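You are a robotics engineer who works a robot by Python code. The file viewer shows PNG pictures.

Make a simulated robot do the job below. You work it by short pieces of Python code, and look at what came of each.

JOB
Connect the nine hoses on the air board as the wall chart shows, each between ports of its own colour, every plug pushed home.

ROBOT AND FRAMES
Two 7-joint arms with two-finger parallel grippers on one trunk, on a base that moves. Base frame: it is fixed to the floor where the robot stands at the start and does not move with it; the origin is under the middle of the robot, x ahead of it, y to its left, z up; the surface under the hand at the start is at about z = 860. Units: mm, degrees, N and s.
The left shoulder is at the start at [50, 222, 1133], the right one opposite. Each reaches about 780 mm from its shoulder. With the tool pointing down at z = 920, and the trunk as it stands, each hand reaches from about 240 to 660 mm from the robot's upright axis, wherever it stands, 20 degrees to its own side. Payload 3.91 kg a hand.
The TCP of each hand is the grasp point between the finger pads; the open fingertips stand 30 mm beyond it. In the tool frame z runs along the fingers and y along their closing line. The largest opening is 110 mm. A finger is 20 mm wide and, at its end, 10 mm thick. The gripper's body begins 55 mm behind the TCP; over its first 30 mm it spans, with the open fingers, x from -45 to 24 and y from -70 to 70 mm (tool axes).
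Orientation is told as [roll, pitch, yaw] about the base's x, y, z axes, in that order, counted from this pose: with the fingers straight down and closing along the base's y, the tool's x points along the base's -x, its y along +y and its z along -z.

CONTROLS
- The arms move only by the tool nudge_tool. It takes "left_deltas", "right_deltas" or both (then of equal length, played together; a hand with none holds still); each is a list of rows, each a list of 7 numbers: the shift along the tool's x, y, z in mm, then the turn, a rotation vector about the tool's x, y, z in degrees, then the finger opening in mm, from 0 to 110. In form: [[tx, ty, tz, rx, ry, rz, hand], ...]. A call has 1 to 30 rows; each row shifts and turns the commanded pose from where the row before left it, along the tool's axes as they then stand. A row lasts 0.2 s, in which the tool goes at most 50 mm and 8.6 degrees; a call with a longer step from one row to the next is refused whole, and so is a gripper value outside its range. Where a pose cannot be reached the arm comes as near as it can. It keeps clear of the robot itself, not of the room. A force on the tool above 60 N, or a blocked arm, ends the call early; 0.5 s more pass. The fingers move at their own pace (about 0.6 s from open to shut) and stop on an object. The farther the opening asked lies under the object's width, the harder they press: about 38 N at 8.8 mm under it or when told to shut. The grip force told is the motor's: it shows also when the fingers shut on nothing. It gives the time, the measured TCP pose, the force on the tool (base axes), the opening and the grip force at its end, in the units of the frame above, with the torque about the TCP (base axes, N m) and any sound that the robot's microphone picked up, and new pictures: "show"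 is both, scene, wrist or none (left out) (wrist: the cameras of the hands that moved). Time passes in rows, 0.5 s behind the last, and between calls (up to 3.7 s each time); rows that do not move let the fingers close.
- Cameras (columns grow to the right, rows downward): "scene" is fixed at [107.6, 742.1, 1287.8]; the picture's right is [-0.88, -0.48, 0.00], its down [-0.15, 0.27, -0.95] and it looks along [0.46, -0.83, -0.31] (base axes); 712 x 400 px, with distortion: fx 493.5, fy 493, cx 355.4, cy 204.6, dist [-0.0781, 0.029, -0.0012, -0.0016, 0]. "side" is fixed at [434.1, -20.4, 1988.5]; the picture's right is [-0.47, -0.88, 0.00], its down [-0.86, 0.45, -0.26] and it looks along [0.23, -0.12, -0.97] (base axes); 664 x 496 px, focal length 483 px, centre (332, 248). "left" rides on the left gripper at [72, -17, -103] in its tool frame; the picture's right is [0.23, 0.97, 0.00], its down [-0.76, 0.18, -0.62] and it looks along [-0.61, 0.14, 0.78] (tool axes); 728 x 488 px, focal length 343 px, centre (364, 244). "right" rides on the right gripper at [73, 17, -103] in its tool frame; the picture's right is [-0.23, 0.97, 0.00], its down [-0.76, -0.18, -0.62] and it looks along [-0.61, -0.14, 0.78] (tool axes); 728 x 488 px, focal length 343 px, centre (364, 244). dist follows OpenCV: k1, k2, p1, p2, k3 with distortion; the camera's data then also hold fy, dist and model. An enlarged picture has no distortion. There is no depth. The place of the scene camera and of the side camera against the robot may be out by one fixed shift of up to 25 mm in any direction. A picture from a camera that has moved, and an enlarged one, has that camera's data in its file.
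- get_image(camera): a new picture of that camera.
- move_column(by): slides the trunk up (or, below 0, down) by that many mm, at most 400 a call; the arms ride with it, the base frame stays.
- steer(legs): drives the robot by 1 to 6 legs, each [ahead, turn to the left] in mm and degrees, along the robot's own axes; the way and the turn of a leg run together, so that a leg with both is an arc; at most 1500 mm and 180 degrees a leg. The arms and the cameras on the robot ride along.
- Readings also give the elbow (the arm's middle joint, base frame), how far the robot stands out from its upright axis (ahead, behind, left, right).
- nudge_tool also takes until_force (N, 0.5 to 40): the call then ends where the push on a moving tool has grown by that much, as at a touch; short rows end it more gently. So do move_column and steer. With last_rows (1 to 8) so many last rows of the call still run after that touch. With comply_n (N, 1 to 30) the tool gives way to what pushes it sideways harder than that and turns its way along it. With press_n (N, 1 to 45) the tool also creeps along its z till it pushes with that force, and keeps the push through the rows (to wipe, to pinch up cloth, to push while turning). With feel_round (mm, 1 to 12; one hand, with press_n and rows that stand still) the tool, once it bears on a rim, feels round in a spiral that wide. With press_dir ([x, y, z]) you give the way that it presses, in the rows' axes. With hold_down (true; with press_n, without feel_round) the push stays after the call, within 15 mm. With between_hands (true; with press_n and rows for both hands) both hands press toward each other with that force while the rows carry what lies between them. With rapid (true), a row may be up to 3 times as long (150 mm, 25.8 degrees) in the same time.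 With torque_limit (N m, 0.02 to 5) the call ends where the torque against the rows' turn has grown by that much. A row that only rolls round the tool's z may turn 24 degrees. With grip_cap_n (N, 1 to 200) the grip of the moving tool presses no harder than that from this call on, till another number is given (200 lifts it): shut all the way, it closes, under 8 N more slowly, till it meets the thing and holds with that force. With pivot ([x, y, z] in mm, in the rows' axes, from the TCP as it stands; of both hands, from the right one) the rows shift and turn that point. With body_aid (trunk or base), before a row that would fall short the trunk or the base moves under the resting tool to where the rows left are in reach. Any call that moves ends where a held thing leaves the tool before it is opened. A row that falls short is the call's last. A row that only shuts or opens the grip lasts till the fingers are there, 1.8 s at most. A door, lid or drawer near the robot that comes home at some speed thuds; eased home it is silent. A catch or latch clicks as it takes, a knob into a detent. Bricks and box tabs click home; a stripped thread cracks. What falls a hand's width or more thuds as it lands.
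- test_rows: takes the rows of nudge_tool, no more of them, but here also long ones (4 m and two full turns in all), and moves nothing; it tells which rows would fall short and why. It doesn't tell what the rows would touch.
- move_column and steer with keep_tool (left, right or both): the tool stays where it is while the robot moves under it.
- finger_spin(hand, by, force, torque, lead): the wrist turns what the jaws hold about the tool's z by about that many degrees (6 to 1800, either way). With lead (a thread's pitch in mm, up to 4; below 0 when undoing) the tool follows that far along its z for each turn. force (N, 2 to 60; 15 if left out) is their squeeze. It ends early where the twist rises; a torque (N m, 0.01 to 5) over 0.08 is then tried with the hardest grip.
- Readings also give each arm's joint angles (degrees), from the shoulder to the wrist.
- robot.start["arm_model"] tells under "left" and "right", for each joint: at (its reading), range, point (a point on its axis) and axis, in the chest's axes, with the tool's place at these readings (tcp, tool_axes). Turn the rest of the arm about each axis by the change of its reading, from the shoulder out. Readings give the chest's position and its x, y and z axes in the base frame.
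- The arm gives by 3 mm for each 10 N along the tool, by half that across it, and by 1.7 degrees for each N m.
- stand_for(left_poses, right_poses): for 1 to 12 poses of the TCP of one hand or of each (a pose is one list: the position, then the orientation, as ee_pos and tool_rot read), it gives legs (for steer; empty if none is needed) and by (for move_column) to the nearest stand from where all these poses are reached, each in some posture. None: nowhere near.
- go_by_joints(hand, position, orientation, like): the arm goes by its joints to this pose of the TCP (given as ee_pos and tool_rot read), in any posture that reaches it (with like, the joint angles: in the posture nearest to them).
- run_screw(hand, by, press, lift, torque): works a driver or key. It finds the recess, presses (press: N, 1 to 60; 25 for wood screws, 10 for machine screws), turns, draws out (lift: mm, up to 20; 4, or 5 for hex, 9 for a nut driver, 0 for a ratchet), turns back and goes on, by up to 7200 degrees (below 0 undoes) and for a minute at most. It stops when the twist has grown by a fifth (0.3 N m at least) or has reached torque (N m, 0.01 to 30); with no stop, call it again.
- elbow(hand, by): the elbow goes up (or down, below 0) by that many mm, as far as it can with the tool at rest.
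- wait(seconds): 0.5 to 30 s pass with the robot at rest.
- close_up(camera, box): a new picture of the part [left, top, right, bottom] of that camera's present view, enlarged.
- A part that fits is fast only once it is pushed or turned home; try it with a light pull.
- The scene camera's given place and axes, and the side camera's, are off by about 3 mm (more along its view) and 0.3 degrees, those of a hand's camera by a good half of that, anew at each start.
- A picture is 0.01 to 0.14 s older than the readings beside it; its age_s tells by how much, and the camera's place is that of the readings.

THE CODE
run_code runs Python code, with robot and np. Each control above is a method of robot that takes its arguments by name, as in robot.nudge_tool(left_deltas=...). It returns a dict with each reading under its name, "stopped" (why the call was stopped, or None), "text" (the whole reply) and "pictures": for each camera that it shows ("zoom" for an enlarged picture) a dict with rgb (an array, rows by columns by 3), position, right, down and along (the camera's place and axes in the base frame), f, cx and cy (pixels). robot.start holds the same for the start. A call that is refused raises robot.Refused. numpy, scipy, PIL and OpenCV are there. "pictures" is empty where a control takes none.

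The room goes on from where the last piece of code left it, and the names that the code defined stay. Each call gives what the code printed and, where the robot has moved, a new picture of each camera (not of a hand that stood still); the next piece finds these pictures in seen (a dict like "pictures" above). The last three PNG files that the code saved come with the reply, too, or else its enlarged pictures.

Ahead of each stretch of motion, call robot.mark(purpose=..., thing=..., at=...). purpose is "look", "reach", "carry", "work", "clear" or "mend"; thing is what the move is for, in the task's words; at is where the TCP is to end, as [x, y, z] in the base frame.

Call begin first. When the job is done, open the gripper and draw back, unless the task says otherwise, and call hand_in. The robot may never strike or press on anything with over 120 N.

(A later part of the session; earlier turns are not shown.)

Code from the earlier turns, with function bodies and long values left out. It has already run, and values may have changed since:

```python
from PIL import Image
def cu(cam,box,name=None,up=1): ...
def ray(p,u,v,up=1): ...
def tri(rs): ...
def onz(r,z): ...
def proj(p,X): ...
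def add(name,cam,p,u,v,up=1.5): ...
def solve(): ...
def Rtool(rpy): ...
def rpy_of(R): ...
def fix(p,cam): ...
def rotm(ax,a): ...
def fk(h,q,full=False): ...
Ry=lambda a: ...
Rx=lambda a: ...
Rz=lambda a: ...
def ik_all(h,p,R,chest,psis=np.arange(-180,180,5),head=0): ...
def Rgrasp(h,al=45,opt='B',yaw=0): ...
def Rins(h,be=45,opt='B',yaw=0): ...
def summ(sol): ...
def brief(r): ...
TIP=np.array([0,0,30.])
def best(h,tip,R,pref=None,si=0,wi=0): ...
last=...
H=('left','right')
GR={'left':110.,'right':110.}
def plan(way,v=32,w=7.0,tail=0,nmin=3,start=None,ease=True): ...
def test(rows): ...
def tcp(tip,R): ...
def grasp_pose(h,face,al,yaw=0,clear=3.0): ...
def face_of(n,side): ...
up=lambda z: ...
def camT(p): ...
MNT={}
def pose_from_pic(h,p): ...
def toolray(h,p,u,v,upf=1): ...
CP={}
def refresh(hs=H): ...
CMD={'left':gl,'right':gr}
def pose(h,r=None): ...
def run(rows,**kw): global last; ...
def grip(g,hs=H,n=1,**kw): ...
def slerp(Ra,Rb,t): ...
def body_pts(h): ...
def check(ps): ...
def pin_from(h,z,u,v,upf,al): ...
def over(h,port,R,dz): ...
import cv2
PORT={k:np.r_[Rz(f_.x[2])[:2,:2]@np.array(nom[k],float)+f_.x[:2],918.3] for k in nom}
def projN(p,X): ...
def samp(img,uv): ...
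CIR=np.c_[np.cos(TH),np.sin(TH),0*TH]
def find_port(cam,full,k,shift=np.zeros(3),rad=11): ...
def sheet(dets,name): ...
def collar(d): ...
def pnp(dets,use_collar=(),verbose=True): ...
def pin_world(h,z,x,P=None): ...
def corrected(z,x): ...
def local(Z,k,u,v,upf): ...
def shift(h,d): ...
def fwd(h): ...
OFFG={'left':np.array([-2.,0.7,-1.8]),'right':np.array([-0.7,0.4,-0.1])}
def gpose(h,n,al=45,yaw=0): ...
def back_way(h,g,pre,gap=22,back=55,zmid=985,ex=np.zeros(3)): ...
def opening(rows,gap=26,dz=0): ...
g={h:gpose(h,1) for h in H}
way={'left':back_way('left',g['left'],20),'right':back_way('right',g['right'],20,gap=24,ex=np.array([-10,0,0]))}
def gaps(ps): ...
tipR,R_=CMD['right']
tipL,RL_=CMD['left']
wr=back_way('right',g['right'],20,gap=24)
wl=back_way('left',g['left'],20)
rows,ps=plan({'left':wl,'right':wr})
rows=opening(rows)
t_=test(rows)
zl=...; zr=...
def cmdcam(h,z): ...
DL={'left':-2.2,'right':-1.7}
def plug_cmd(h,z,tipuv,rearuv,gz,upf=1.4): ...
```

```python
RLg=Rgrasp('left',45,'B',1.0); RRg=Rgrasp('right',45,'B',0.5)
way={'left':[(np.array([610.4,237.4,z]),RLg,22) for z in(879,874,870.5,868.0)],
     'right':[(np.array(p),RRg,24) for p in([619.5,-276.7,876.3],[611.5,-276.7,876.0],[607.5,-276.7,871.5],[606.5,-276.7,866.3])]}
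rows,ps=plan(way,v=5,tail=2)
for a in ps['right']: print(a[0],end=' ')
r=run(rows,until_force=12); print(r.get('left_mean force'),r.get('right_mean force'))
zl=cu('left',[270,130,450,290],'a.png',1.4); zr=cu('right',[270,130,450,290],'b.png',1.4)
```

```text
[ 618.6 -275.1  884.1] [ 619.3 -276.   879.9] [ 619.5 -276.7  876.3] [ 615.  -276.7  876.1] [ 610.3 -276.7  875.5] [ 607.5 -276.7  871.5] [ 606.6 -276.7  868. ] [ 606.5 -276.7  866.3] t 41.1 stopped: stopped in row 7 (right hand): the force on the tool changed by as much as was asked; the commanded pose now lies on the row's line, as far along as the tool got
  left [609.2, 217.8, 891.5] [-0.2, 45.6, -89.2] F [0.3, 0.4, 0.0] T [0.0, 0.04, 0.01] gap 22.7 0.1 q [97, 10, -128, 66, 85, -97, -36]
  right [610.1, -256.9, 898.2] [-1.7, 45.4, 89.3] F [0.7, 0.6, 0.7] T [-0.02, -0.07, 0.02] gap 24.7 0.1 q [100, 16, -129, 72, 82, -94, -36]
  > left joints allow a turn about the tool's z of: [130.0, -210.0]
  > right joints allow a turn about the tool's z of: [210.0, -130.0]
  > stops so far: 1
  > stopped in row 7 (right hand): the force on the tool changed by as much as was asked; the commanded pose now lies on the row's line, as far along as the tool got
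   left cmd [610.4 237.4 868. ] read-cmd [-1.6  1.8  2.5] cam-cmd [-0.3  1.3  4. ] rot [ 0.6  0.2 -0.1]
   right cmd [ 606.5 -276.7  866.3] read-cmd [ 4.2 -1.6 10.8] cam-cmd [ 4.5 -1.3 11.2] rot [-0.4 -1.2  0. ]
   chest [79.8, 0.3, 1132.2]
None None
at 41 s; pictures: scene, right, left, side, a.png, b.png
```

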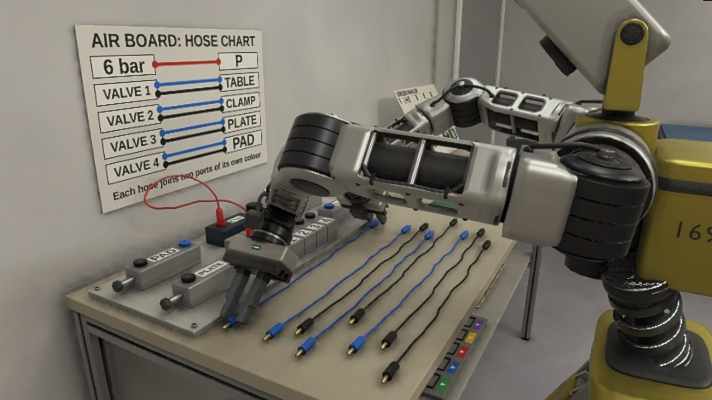

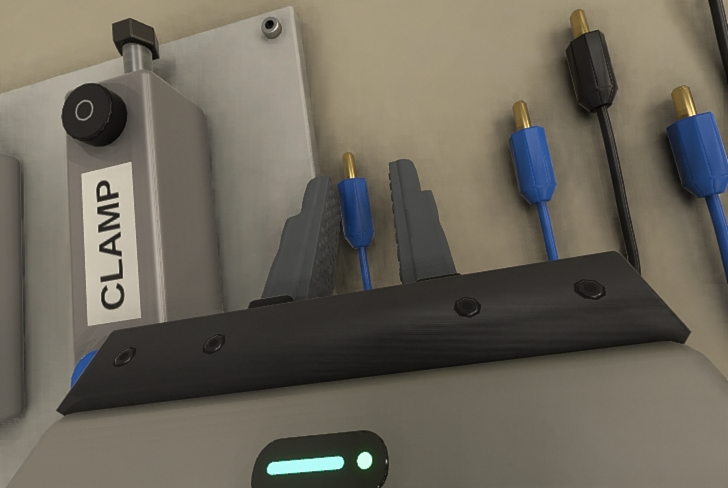

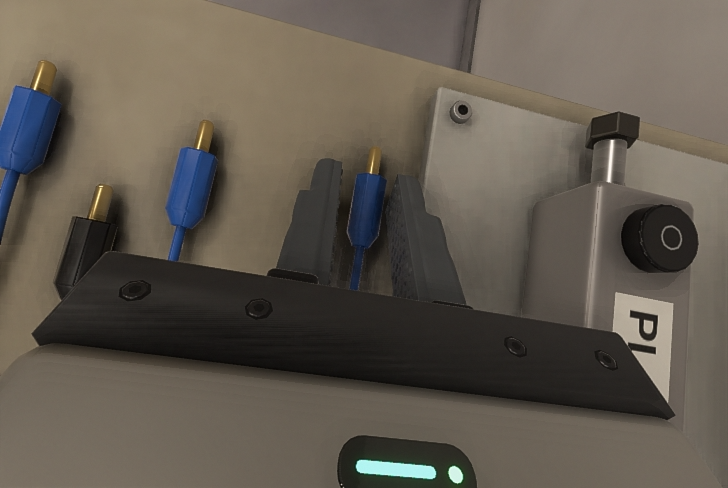

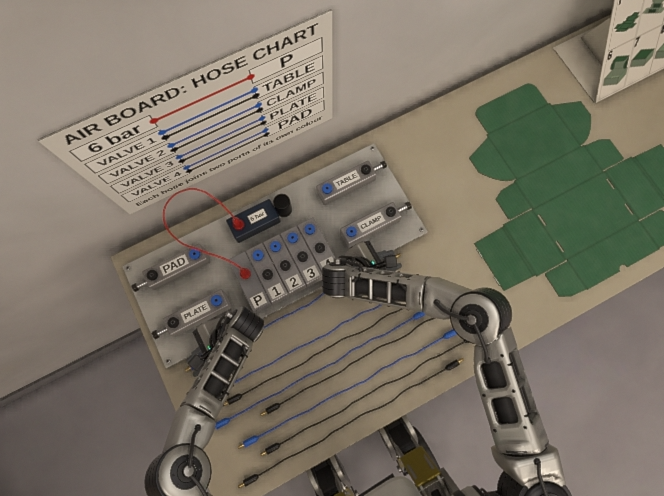

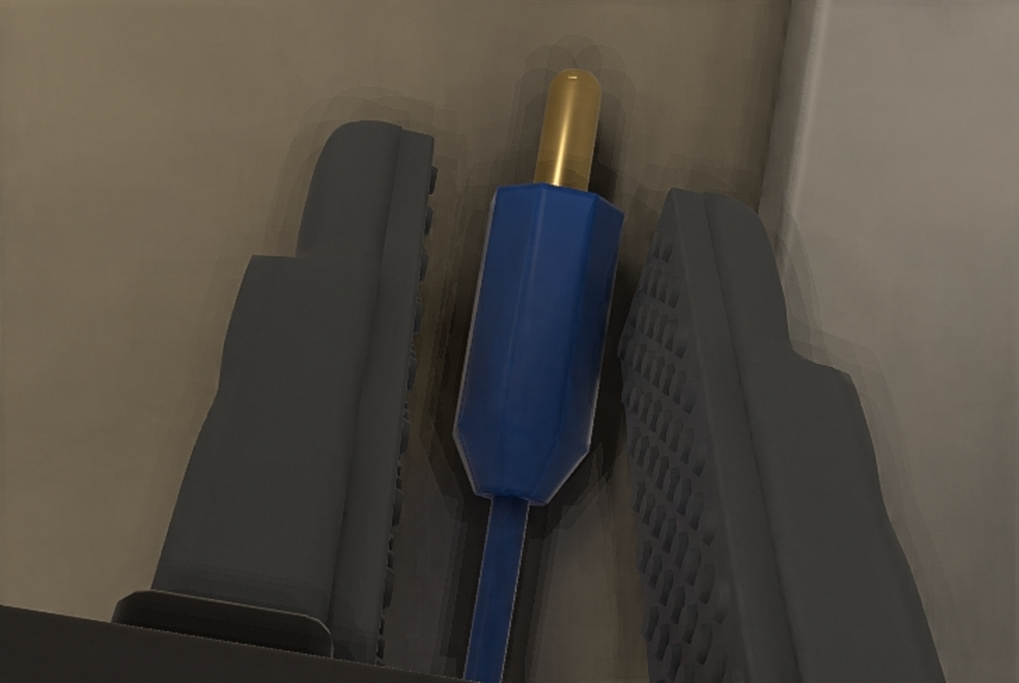

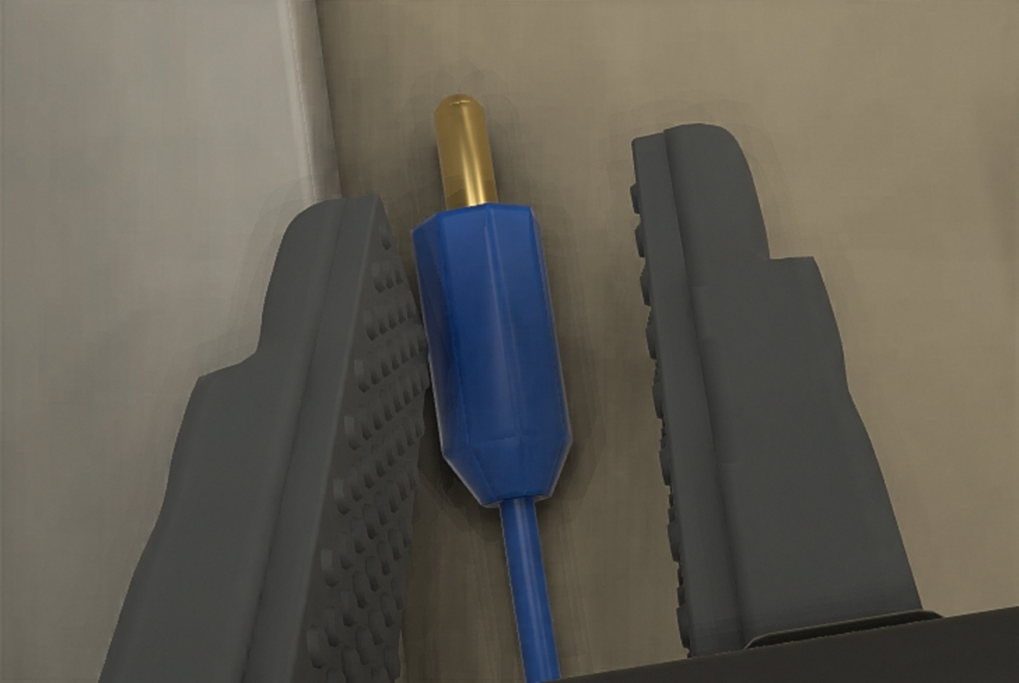

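```python
def sync(hs=H):
    for h in hs:
        Rm=Rtool(last[h+'_tool_rot']); tm=np.array(last[h+'_ee_pos'])+30*Rm[:,2]
        CMD[h]=((tm+CP[h][0])/2,slerp(Rm,CP[h][1],.5)); print(h,CMD[h][0],rpy_of(CMD[h][1]))
sync()
fl=plug_cmd('left',zl,(576,68),(511,497),867.5); fr=plug_cmd('right',zr,(456,94),(517,498),866.2)
Z=cmdcam('right',zr); print(onz(ray(Z,318,150,1.4),868.5),onz(ray(Z,336,150,1.4),859))
for u,v in((378,196),(300,212),(262,335),(203,378),(428,360)):
    o,d=ray(Z,u,v,1.4); tip,R=CMD['right']; t=tip-30*R[:,2]; o2=R.T@(o-t); d2=R.T@d; x=10 if u<400 else -10; X=o2+d2*((x-o2[0])/d2[0]); print(X,t+R@X)
w1=cu('scene',[345,195,412,240],'a.png',1.4); w2=cu('side',[350,225,433,290],'b.png',1.4); w3=cu('right',[300,150,380,250],'c.png',1.4)
```

```text
left [609.4 239.  871.3] [ -0.1  45.6 -89.3]
right [ 610.9 -278.1  877.3] [-1.8 45.3 89.3]
left face [611.8 248.  865.3] yaw 1.5 len 47.6
right face [ 617.7 -288.3  864.5] yaw -0.1 len 47.3
[ 633.7 -297.6  868.5] [ 634.2 -301.   859. ]
[ 10.  -12.8  29.9] [ 623.6 -284.9  884.8]
[ 10.  -21.1  30.1] [ 631.9 -285.   884.9]
[ 10.  -21.8   7.3] [ 632.  -268.8  900.9]
[ 10.  -26.4   2. ] [ 636.5 -265.   904.7]
[-10.  -13.2  29.7] [ 624.1 -270.8  870.7]
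at 41 s; pictures: a.png, b.png, c.png
```

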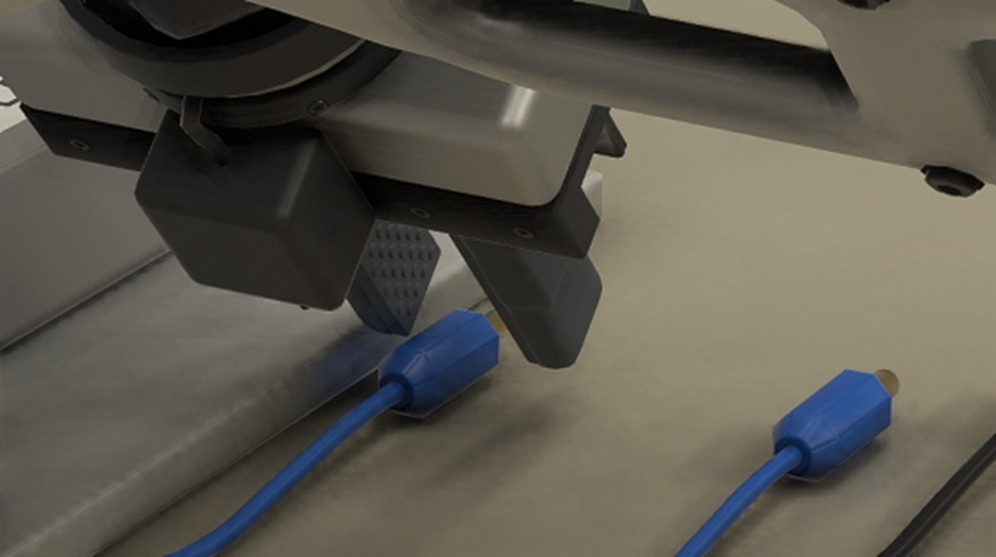

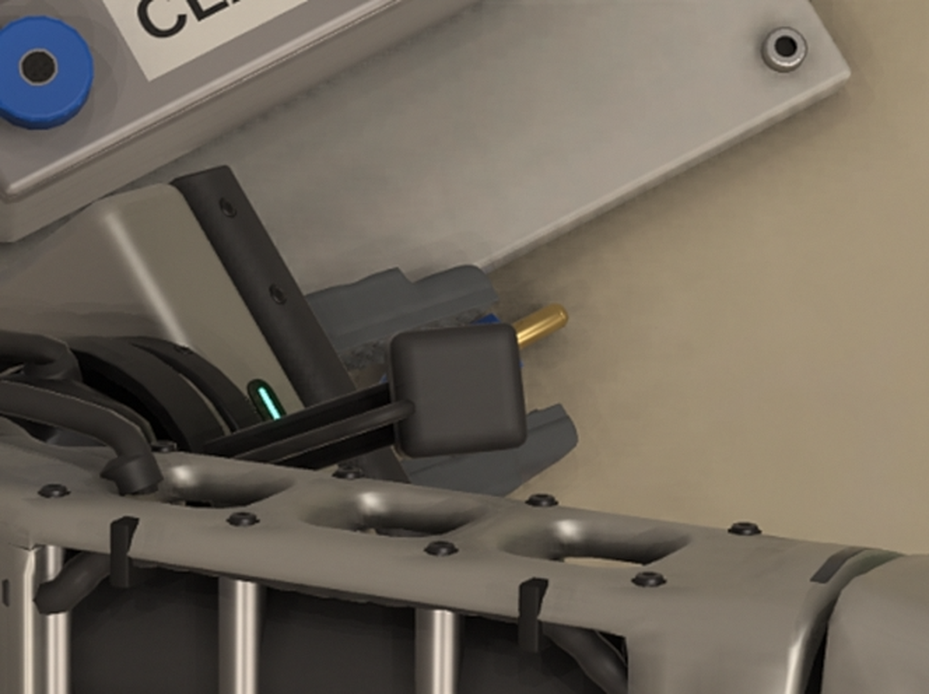

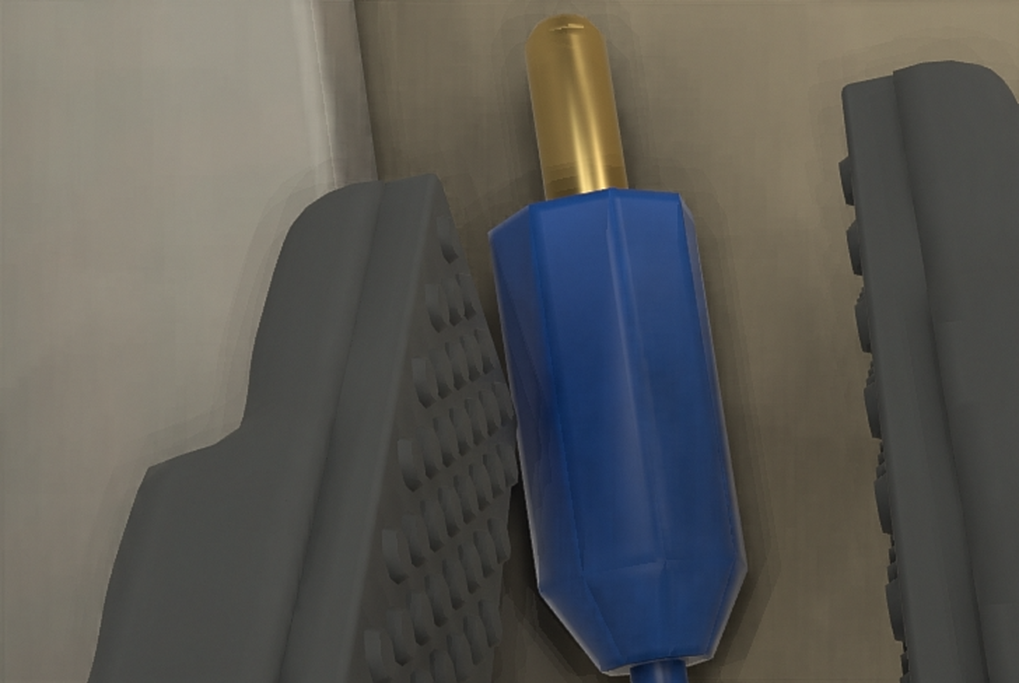

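```python
way={'left':[(np.array(p),RLg,22) for p in([610.2,238.4,870.3],[610.7,238,869.3],[611,237.6,868.2],[611,237.5,867.3])],
     'right':[(np.array(p),RRg,24) for p in([607.8,-278,877.3],[603.8,-277.9,875.5],[601,-277.8,871.5],[600.5,-277.8,866.3])]}
rows,ps=plan(way,v=4,tail=2)
r=run(rows,until_force=12); print(r.get('left_mean force'),r.get('right_mean force'))
zl=cu('left',[270,130,450,290],'a.png',1.4); zr=cu('right',[270,130,450,290],'b.png',1.4)
```

```text
t 42.8 stopped: stopped in row 6 (right hand): the force on the tool changed by as much as was asked; the commanded pose now lies on the row's line, as far along as the tool got
  left [610.3, 217.0, 890.8] [0.1, 45.3, -89.1] F [1.4, 0.7, -0.1] T [-0.02, 0.01, 0.01] gap 22.7 0.1 q [97, 10, -127, 66, 85, -97, -36]
  right [602.4, -255.4, 899.8] [-0.7, 45.3, 89.9] F [1.8, 0.1, 2.9] T [-0.06, -0.09, 0.0] gap 24.7 1.3 q [100, 17, -128, 74, 82, -95, -36]
  > left joints allow a turn about the tool's z of: [130.0, -210.0]
  > right joints allow a turn about the tool's z of: [210.0, -130.0]
  > stops so far: 1
  > stopped in row 6 (right hand): the force on the tool changed by as much as was asked; the commanded pose now lies on the row's line, as far along as the tool got
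   left cmd [611.  237.5 867.3] read-cmd [-1.   0.8  2.4] cam-cmd [ 0.1 -0.5  1. ] rot [ 0.3 -0.1 -0.2]
   right cmd [ 600.5 -277.8  866.3] read-cmd [ 2.2  1.1 12.4] cam-cmd [ 2.4  0.8 10.7] rot [-0.3 -0.5 -0.1]
   chest [79.8, 0.3, 1132.2]
None None
at 43 s; pictures: scene, right, side, a.png, b.png
```

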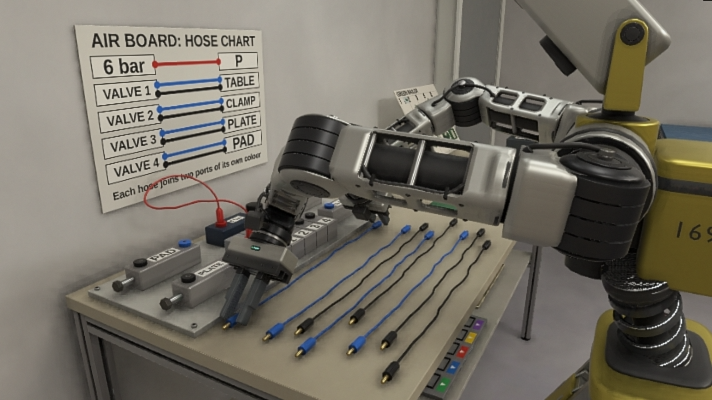

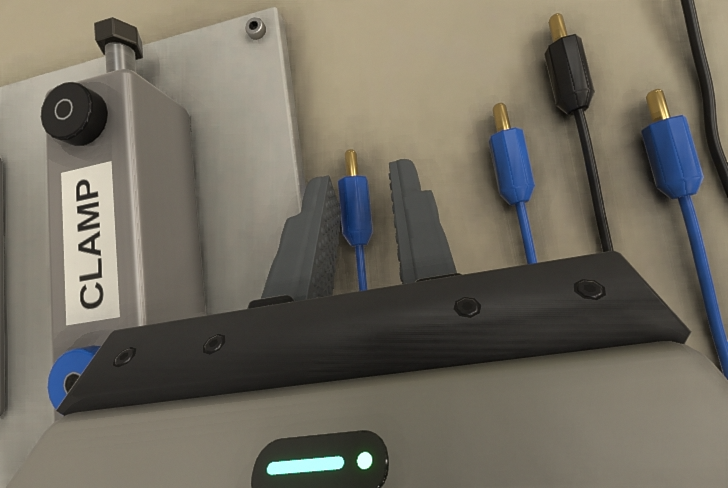

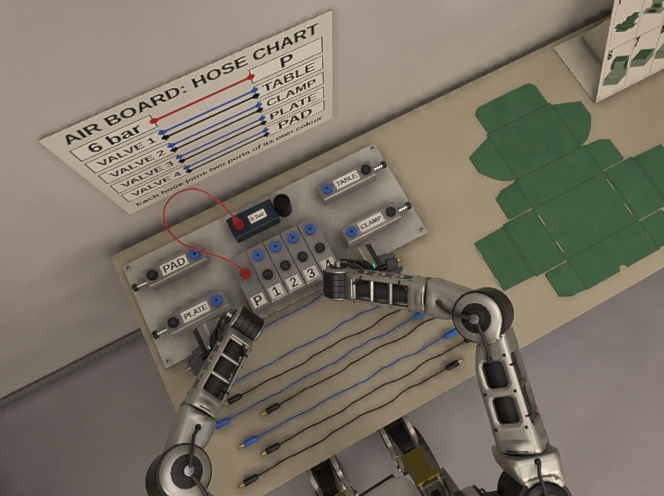

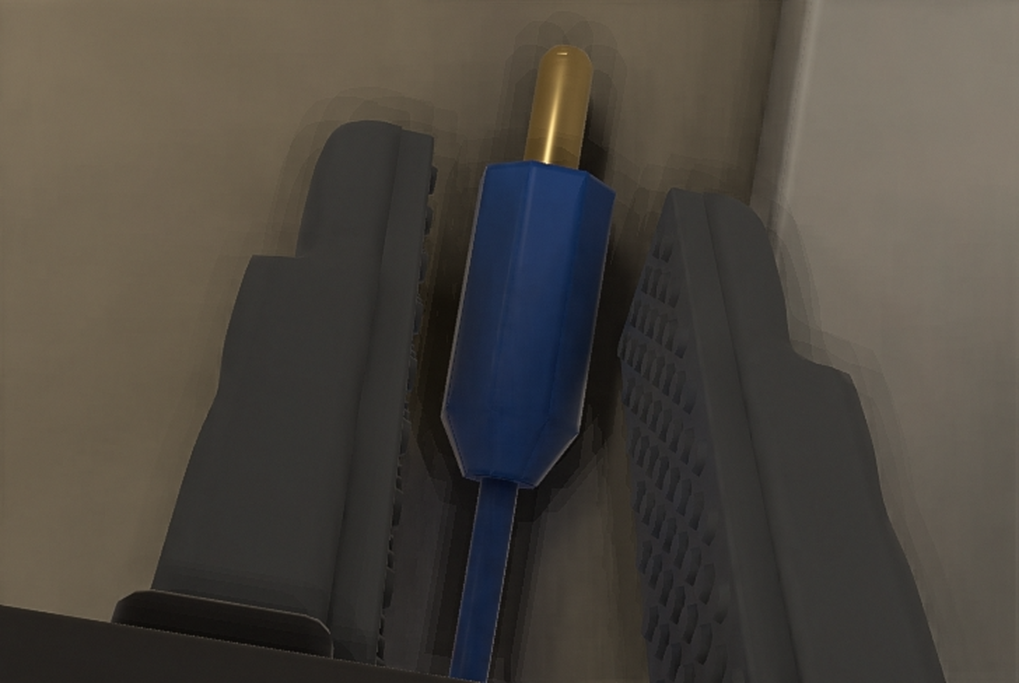

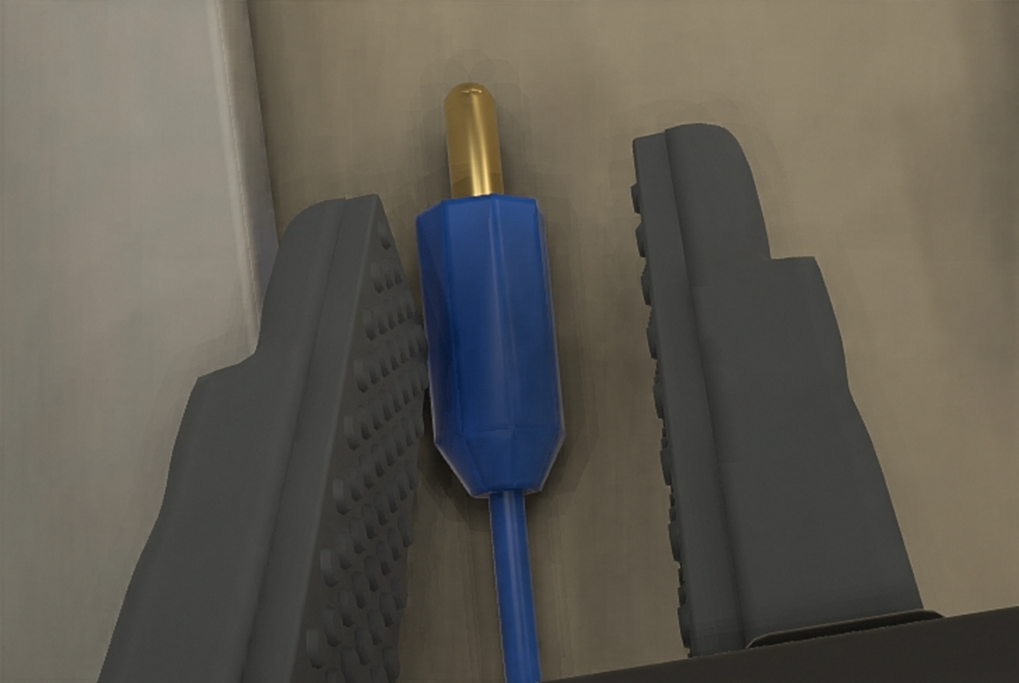

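```python
sync()
fl=plug_cmd('left',zl,(566,44),(499,478),867.5); fr=plug_cmd('right',zr,(469,82),(508,492),866.2)
xr_=min(fr[0][0],609.0); RRg=Rgrasp('right',45,'B',-1.0); yr=fr[0][1]+10.6; yl=fl[0][1]-10.6
way={'left':[(np.array([fl[0][0],yl,z]),RLg,22) for z in(868.6,867.8,867.0)],
     'right':[(np.array(p),RRg,24) for p in([xr_-1.5,yr,878.8],[xr_,yr,875],[xr_,yr,866.3])]}
rows,ps=plan(way,v=5,tail=2)
r=run(rows,until_force=12); print(r.get('left_mean force'),r.get('right_mean force'))
zl=cu('left',[270,130,450,290],'a.png',1.4); zr=cu('right',[270,130,450,290],'b.png',1.4)
```

```text
left [610.6 237.7 869. ] [  0.3  45.2 -89. ]
right [ 602.8 -276.8  877.9] [-0.7 45.3 89.9]
left face [611.1 247.9 865.3] yaw 1.4 len 47.5
right face [ 608.6 -288.3  864.5] yaw -3.4 len 47.7
t 44.5 stopped: None
  left [610.7, 215.2, 889.9] [-0.4, 44.9, -88.9] F [0.7, -0.6, 0.1] T [-0.01, -0.01, -0.01] gap 23.0 0.3 q [96, 10, -127, 64, 85, -97, -36]
  right [607.0, -258.6, 887.9] [0.8, 44.9, 89.8] F [-2.3, -0.3, 5.8] T [-0.1, -0.03, -0.03] gap 24.2 0.0 q [98, 16, -128, 70, 83, -95, -37]
  > left joints allow a turn about the tool's z of: [130.0, -210.0]
  > right joints allow a turn about the tool's z of: [210.0, -130.0]
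  > stops so far: 1
   left cmd [611.1 237.3 867. ] read-cmd [-1.  -1.   1.7] cam-cmd [ 1.1 -2.6  0.4] rot [-0.1  0.3  0.4]
   right cmd [ 608.6 -277.7  866.3] read-cmd [-2.1 -2.1  0.4] cam-cmd [-2.  -1.6  0.6] rot [0.1 0.6 0.2]
   chest [79.4, 0.4, 1132.3]
[-0.17, -0.46, -0.05] [-0.94, -0.17, 5.68]
at 45 s; pictures: scene, right, side, a.png, b.png
```

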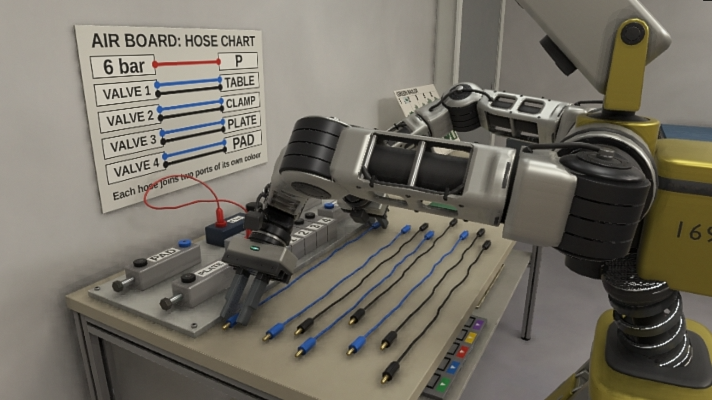

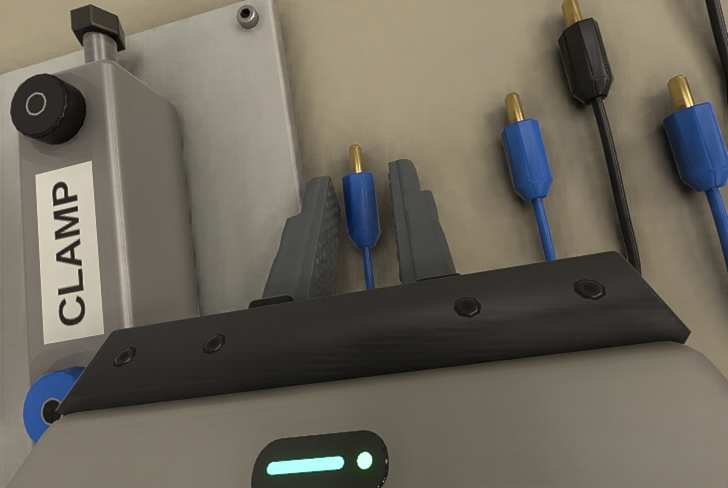

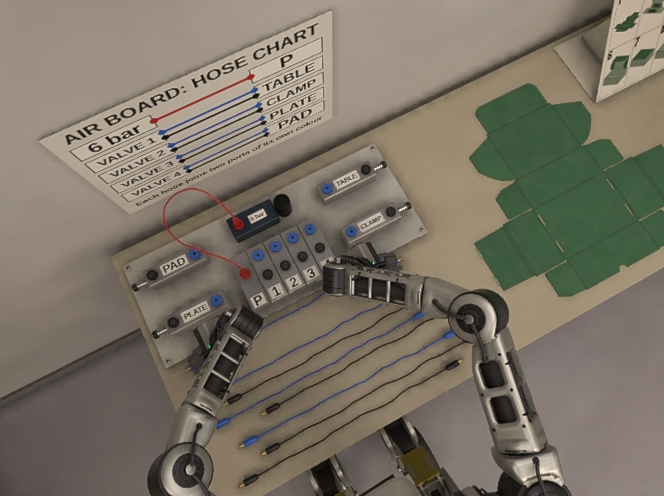

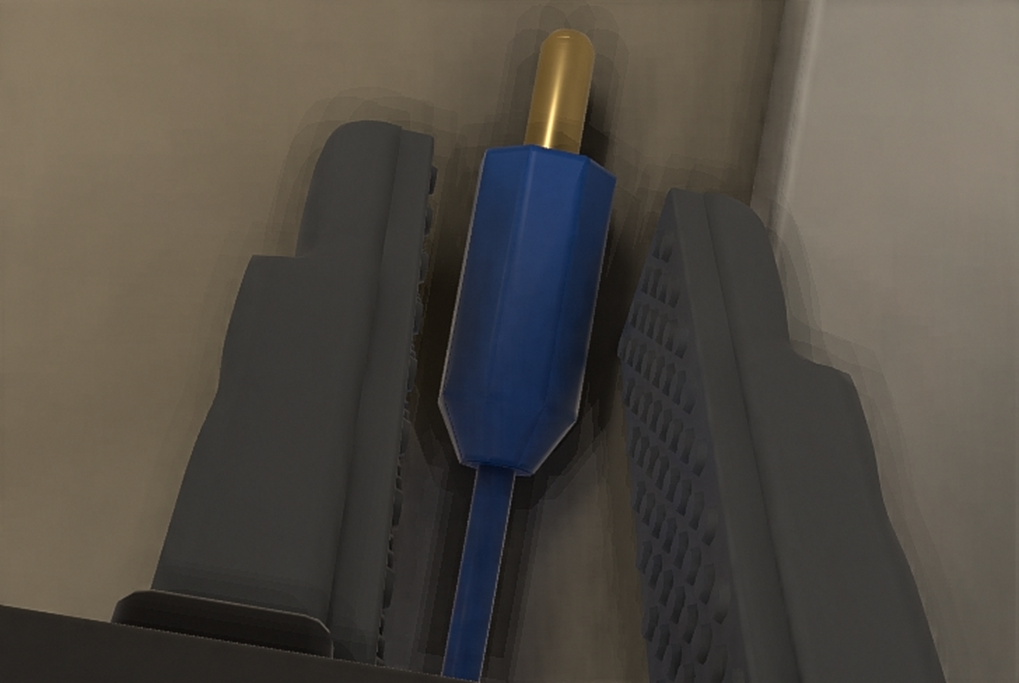

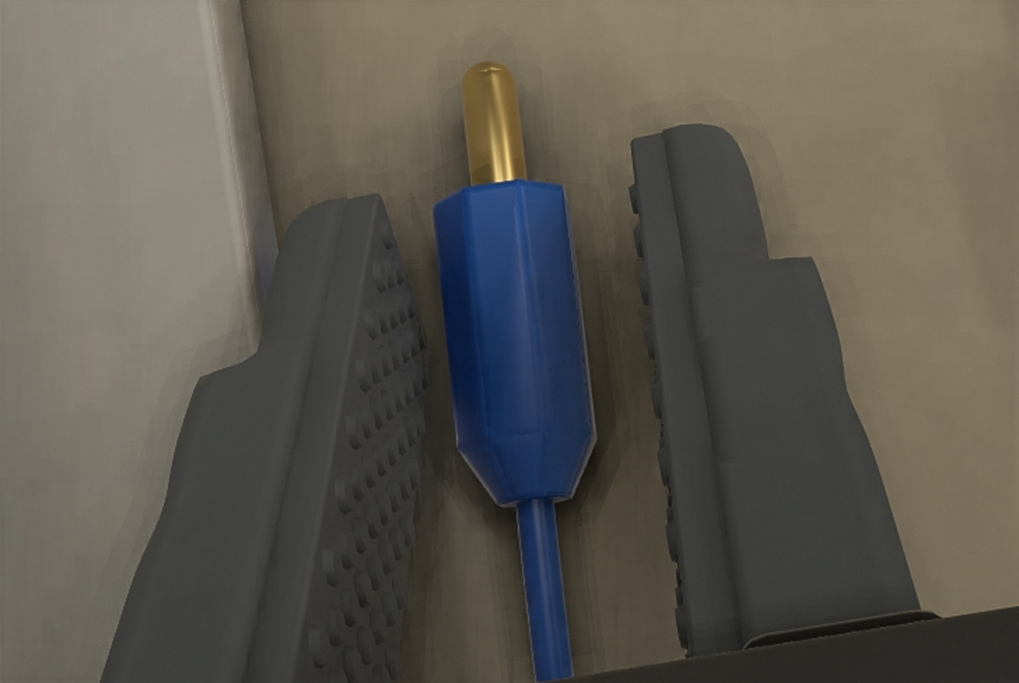

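```python
def pin_from(h,z,u,v,upf=1.4,dl=None):
    a=np.array([1,0,1.])/2**.5; n=np.array([1,0,-1.])/2**.5; dl=DL[h] if dl is None else dl
    o,d=toolray(h,z,u,v,upf); X=o+d*((dl-(o-TIP)@n)/(d@n)); return X,round(float((X-TIP)@a),2)
print(pin_from('left',zl,570,28),pin_from('right',zr,485,60))
def step_rows(d,g):
    return {h+'_deltas':[[*map(float,CMD[h][1].T@np.array(d[h],float)),0,0,0,g[h]]] for h in d}
def cat(*rs):
    return {k:sum((r_[k] for r_ in rs),[]) for k in rs[0]}
def still(n,g): return {h+'_deltas':[[0,0,0,0,0,0,g]]*n for h in H}
rows=cat(step_rows({'left':[0,.6,-1.3],'right':[0,.8,1.2]},GR),still(1,0))
r=run(rows)
zl=cu('left',[300,120,420,250],'a.png',1.4); zr=cu('right',[300,120,420,250],'b.png',1.4)
```

```text
(array([16.4,  0.5, 49.5]), 25.38) (array([14.6, -1. , 47. ]), 22.33)
t 45.2 stopped: None
  left [611.1, 215.3, 889.8] [-0.4, 44.8, -88.9] F [0.1, -0.8, 2.5] T [0.02, 0.02, 0.0] gap 12.5 37.5 q [96, 10, -127, 64, 85, -97, -36]
  right [607.9, -257.5, 889.0] [0.4, 44.7, 89.4] F [2.9, -0.4, 5.8] T [-0.12, -0.1, 0.01] gap 12.6 38.2 q [98, 16, -128, 70, 83, -95, -37]
  > left joints allow a turn about the tool's z of: [130.0, -210.0]
  > right joints allow a turn about the tool's z of: [210.0, -130.0]
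  > stops so far: 1
   left cmd [611.1 237.9 865.7] read-cmd [-0.6 -1.5  2.8] cam-cmd [ 1.5 -3.1  1.7] rot [-0.2  0.3  0.4]
   right cmd [ 608.6 -276.9  867.5] read-cmd [-1.1 -1.7  0.2] cam-cmd [-1.2 -0.8 -0.7] rot [0.3 0.3 0.1]
   chest [79.5, 0.3, 1132.3]
at 45 s; pictures: scene, right, left, side, a.png, b.png
```

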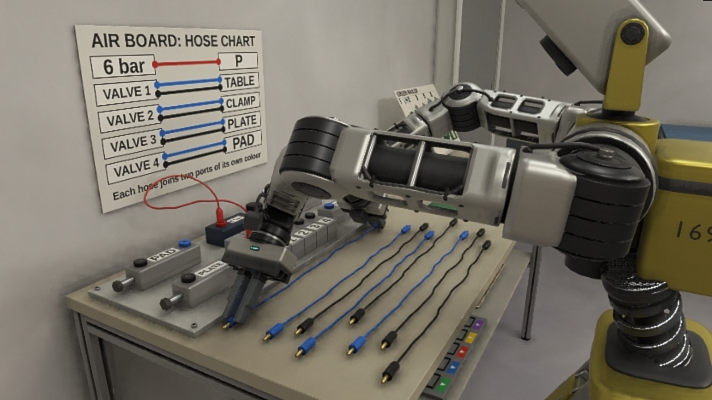

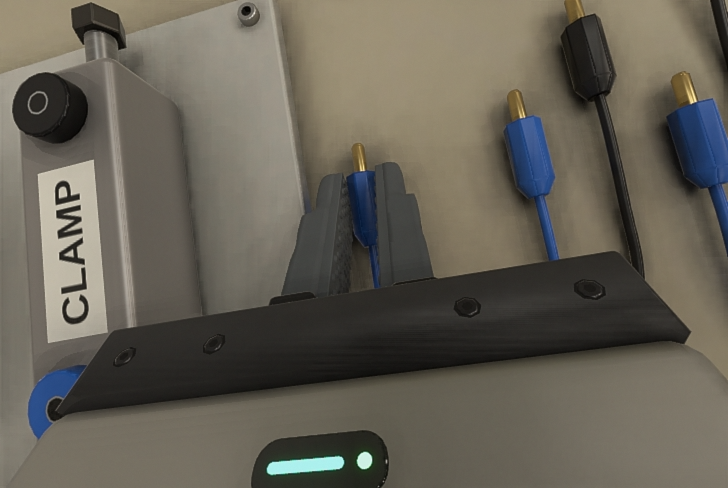

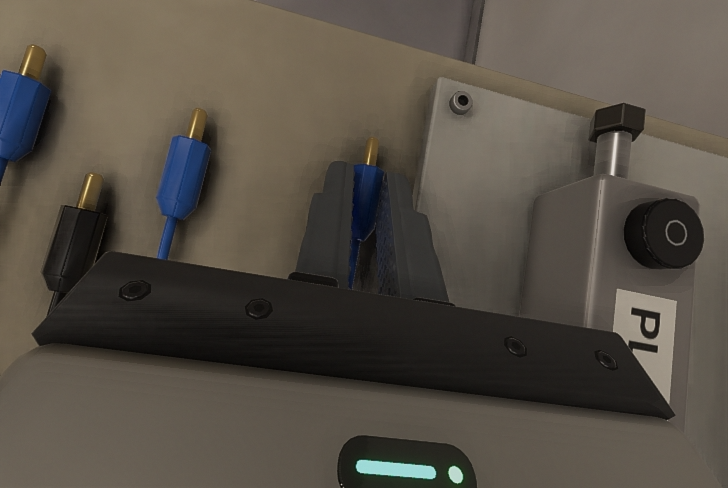

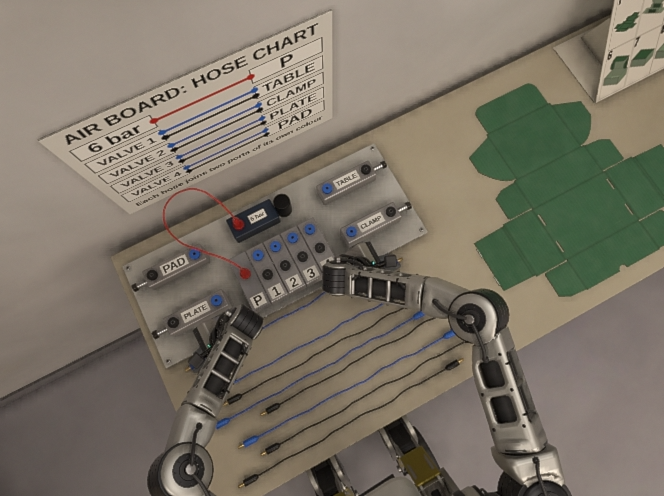

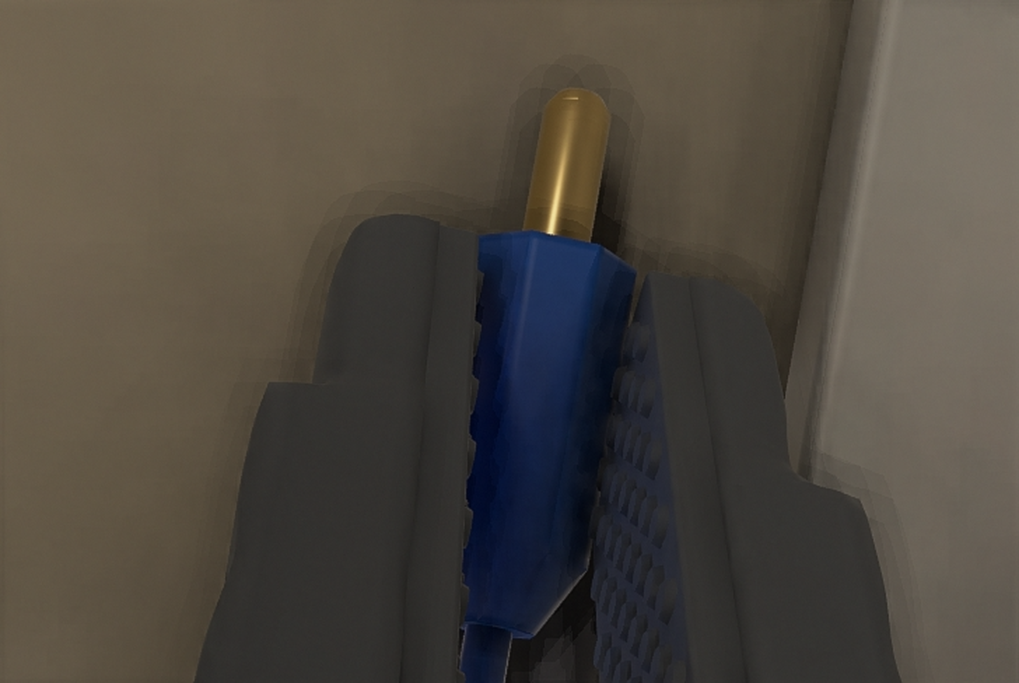

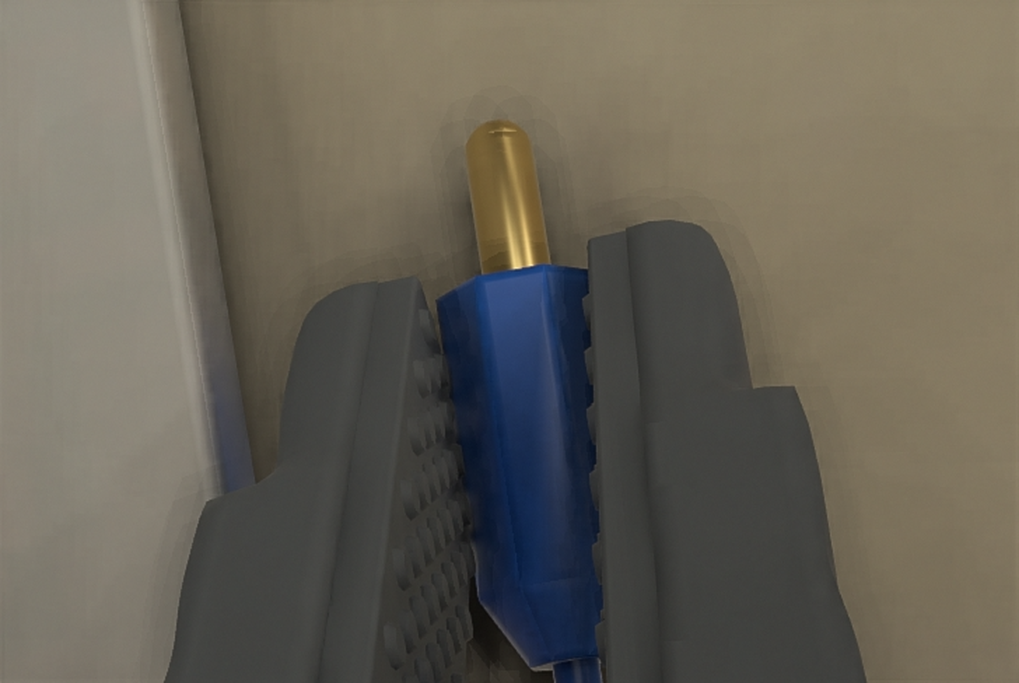

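```python
PIN={'left':pin_from('left',zl,577,87)[0],'right':pin_from('right',zr,499,120)[0]}; print(PIN,pin_from('left',zl,577,87)[1],pin_from('right',zr,499,120)[1])
OFF={'left':np.array([-3.8,0.8,-1.7]),'right':np.array([-2.6,-2.3,-0.2])}
def over(h,port,R,dz): return PORT[port]+up(dz)-OFF[h]-R@(PIN[h]-TIP)
def carry_way(h,port,R,dz=11,front=60,zmid=975,mid=None,pre=None):
    tip,R0_=CMD[h]; sg=1 if h=='left' else -1; end=over(h,port,R,dz); f=R[:,2].copy(); f[2]=0; f/=np.linalg.norm(f)
    p2=end-f*front+up(28) if pre is None else np.array(pre,float)
    p1=tip*.5+p2*.5 if mid is None else np.array(mid,float)
    if mid is None: p1[2]=zmid
    return [(tip+[0,-8*sg,32],slerp(R0_,R,.08),0),(p1,slerp(R0_,R,.58),0),(p2,R,0),(end+up(10)-f*6,R,0),(end,R,0)]
RL=Rins('left',45,'B',-8); RR=Rins('right',45,'B',3)
way={'left':carry_way('left','1b',RL,mid=[630,140,975]),'right':carry_way('right','TABLEb',RR)}
rows,ps=plan(way); check(ps); print(gaps(ps)); t_=test(rows)
for a,b in zip(ps['left'],ps['right']): print(a[0],b[0])
```

```text
{'left': array([16.3, -0.1, 49.4]), 'right': array([14.7,  0.8, 47.1])} 25.25 22.52
hand-hand min 94 ; span [508, 498, 487, 476, 464, 452, 440, 427, 414, 399, 384, 363, 338, 311, 285, 261, 243, 232, 227, 224, 223]
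[93, 105, 121, 139, 158, 174, 190, 205, 219, 231, 241, 232, 216, 197, 177, 159, 142, 131, 125, 122, 121]
TEST 21 rows: every row is in reach
[611.1 235.3 878.7] [ 608.6 -273.7  880.5]
[611.1 229.8 898. ] [ 608.6 -268.8  899.8]
[611.4 222.4 911.9] [ 610.6 -265.2  913.6]
[612.4 214.1 924.7] [ 616.1 -262.1  926.4]
[613.9 204.9 936.4] [ 624.3 -259.6  938.1]
[615.9 195.  946.8] [ 634.5 -257.3  948.4]
[618.4 184.3 955.7] [ 646.2 -255.2  957.4]
[621.2 172.9 963.2] [ 658.5 -253.   964.7]
[624.4 160.8 969.1] [ 670.9 -250.6  970.2]
[627.8 148.1 973.3] [ 682.6 -247.9  973.8]
[631.5 134.5 975.8] [ 693.  -244.6  975.5]
[636.6 116.7 977.9] [ 702.3 -240.5  976.6]
[643.3  95.6 979.7] [ 711.1 -235.7  977.6]
[651.8  73.2 981.3] [ 720.2 -230.7  978.5]
[661.9  51.3 982.6] [ 730.2 -225.7  979.1]
[673.9  31.8 983.5] [ 741.8 -221.1  979.6]
[687.7  16.8 984.1] [ 755.5 -217.4  979.9]
[705.    7.6 984. ] [ 773.8 -214.7  979.7]
[734.7   3.4 976.4] [ 803.8 -213.1  972.2]
[755.2   1.1 965.7] [ 824.3 -212.2  961.4]
[760.6   0.4 956.3] [ 829.6 -211.9  952. ]
at 45 s; pictures: scene, side
```

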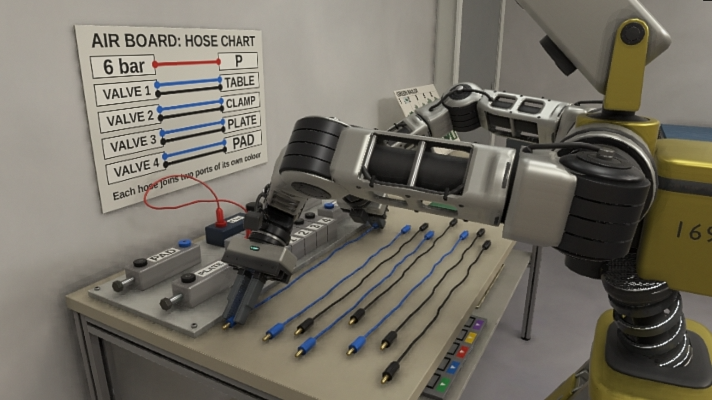

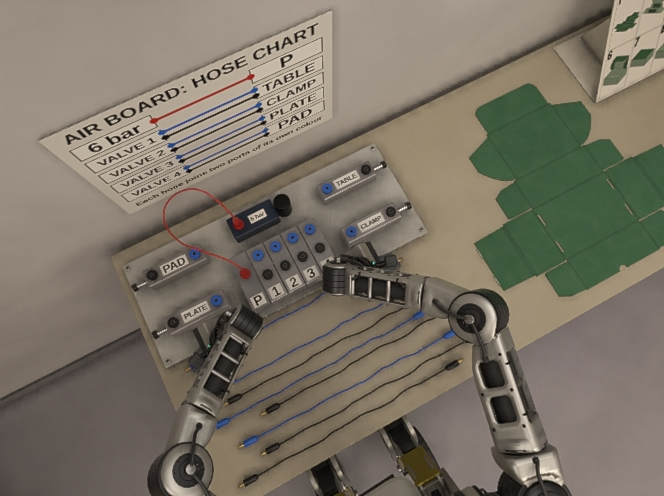

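```python
USED=['P','6bar']
def clearance(ps,held=True):
    m=(1e9,)
    for h in ps:
        for i,(t,R) in enumerate(ps[h]):
            W=(t-30*R[:,2])+body_pts(h)@R.T; W=W[[j for j,p in enumerate(body_pts(h)) if p[2]<0]]
            for p in W:
                s_=859
                if p[0]>630 and -390<p[1]<300: s_=869
                if (p[0]>635 and -160<p[1]<75) or (p[0]>685 and -345<p[1]<260): s_=918
                if any(np.linalg.norm(p[:2]-PORT[k][:2])<20 for k in USED): s_=952
                if p[2]-s_<m[0]: m=(round(p[2]-s_),h,i,p.round().tolist())
    print('least clearance of the hand bodies',m)
clearance(ps)
def locate(h,k,name=None):
    full=robot.get_image(camera=h)['pictures'][h]
    # first guess of the camera's error from the commanded pose and its known offset
    dets=[d for d in(find_port(h,full,kk) for kk in PORT if kk not in USED) if d and d['score']>30]
    for d in dets: d['col']=collar(d)
    x=pnp(dets,verbose=False)
    good=[d for d in dets if np.linalg.norm(projN(corrected(d['z'],x),PORT[d['k']])-d['uv'])<3.5]
    x=pnp(good,[k] if len(good)<4 and any(d['k']==k for d in good) else ())
    z=cu(h,[310,90,430,210] if h=='left' else [295,90,415,210]); 
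    e=pin_world(h,z,x)-PORT[k]; Z=corrected(z,x); t,R=pose_from_pic(h,Z)
    print(h,k,'pin-port',e.round(2).tolist(),'used',[d['k'] for d in good],'true-cmd',t+30*R[:,2]-CMD[h][0],'tilt',(R@np.array([1,0,1.])/2**.5)[:2]*57.3)
    if name:
        im=cv2.resize(z['rgb'],None,fx=1.4,fy=1.4,interpolation=cv2.INTER_LANCZOS4)
        for q in list(projN(Z,PORT[k]+4.2*CIR)[::3])+[projN(Z,PORT[k]+e)]: cv2.circle(im,(int(q[0]*1.4),int(q[1]*1.4)),2,(0,255,0),-1)
        Image.fromarray(im).save(name)
    return e,Z
robot.mark(purpose='carry',thing='blue hose to valve 1 and TABLE',at=tcp(*way['left'][-1][:2]))
r=run(rows)
eL,ZL=locate('left','1b','a.png'); eR,ZR=locate('right','TABLEb','b.png')
```

```text
least clearance of the hand bodies (35, 'right', 0, [638.0, -147.0, 953.0])
t 49.9 stopped: None
  left [740.5, 2.3, 976.9] [-0.2, -44.7, -7.7] F [0.1, 0.5, -0.2] T [0.0, -0.01, 0.0] gap 12.5 38.4 q [96, 7, -106, 64, 62, -52, 64]
  right [806.6, -215.4, 969.1] [0.7, -44.5, 2.4] F [0.0, -1.3, -0.1] T [0.01, 0.02, -0.03] gap 12.5 37.7 q [93, 24, -104, 51, 77, -42, 35]
  > left joints allow a turn about the tool's z of: [240.0, -160.0]
  > right joints allow a turn about the tool's z of: [140.0, -200.0]
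  > stops so far: 1
   left cmd [760.6   0.4 956.3] read-cmd [ 0.8 -1.  -0.7] cam-cmd [ 1.2 -1.  -0.7] rot [-0.1  0.3  0.2]
   right cmd [ 829.6 -211.9  952. ] read-cmd [-2.1 -2.2 -4.3] cam-cmd [-0.9 -0.9 -1.4] rot [ 0.5  0.5 -0.1]
   chest [80.2, 0.1, 1134.6]
   pnp dx [-3.29, 1.76, -0.24, -0.06, -0.17, -0.11] sd [0.1, 0.11, 0.19] n 7 cost 2.0 []
left 1b pin-port [2.18, -0.12, 12.23] used ['PADb', 'TABLEb', '1b', '1k', '2b', '3b', '4b'] true-cmd [-1.6  0.8 -0.5] tilt [-0.  -0.2]
   pnp dx [-4.39, 0.6, -3.07, -0.08, 0.08, 0.17] sd [0.52, 0.59, 0.58] n 2 cost 3.9 [('TABLEb', np.float64(23.8))]
right TABLEb pin-port [-2.84, 2.47, 6.58] used ['TABLEb', 'TABLEk'] true-cmd [-5.2 -0.  -4.6] tilt [-0.5  0.4]
at 50 s; pictures: scene, right, left, side, a.png, b.png
```

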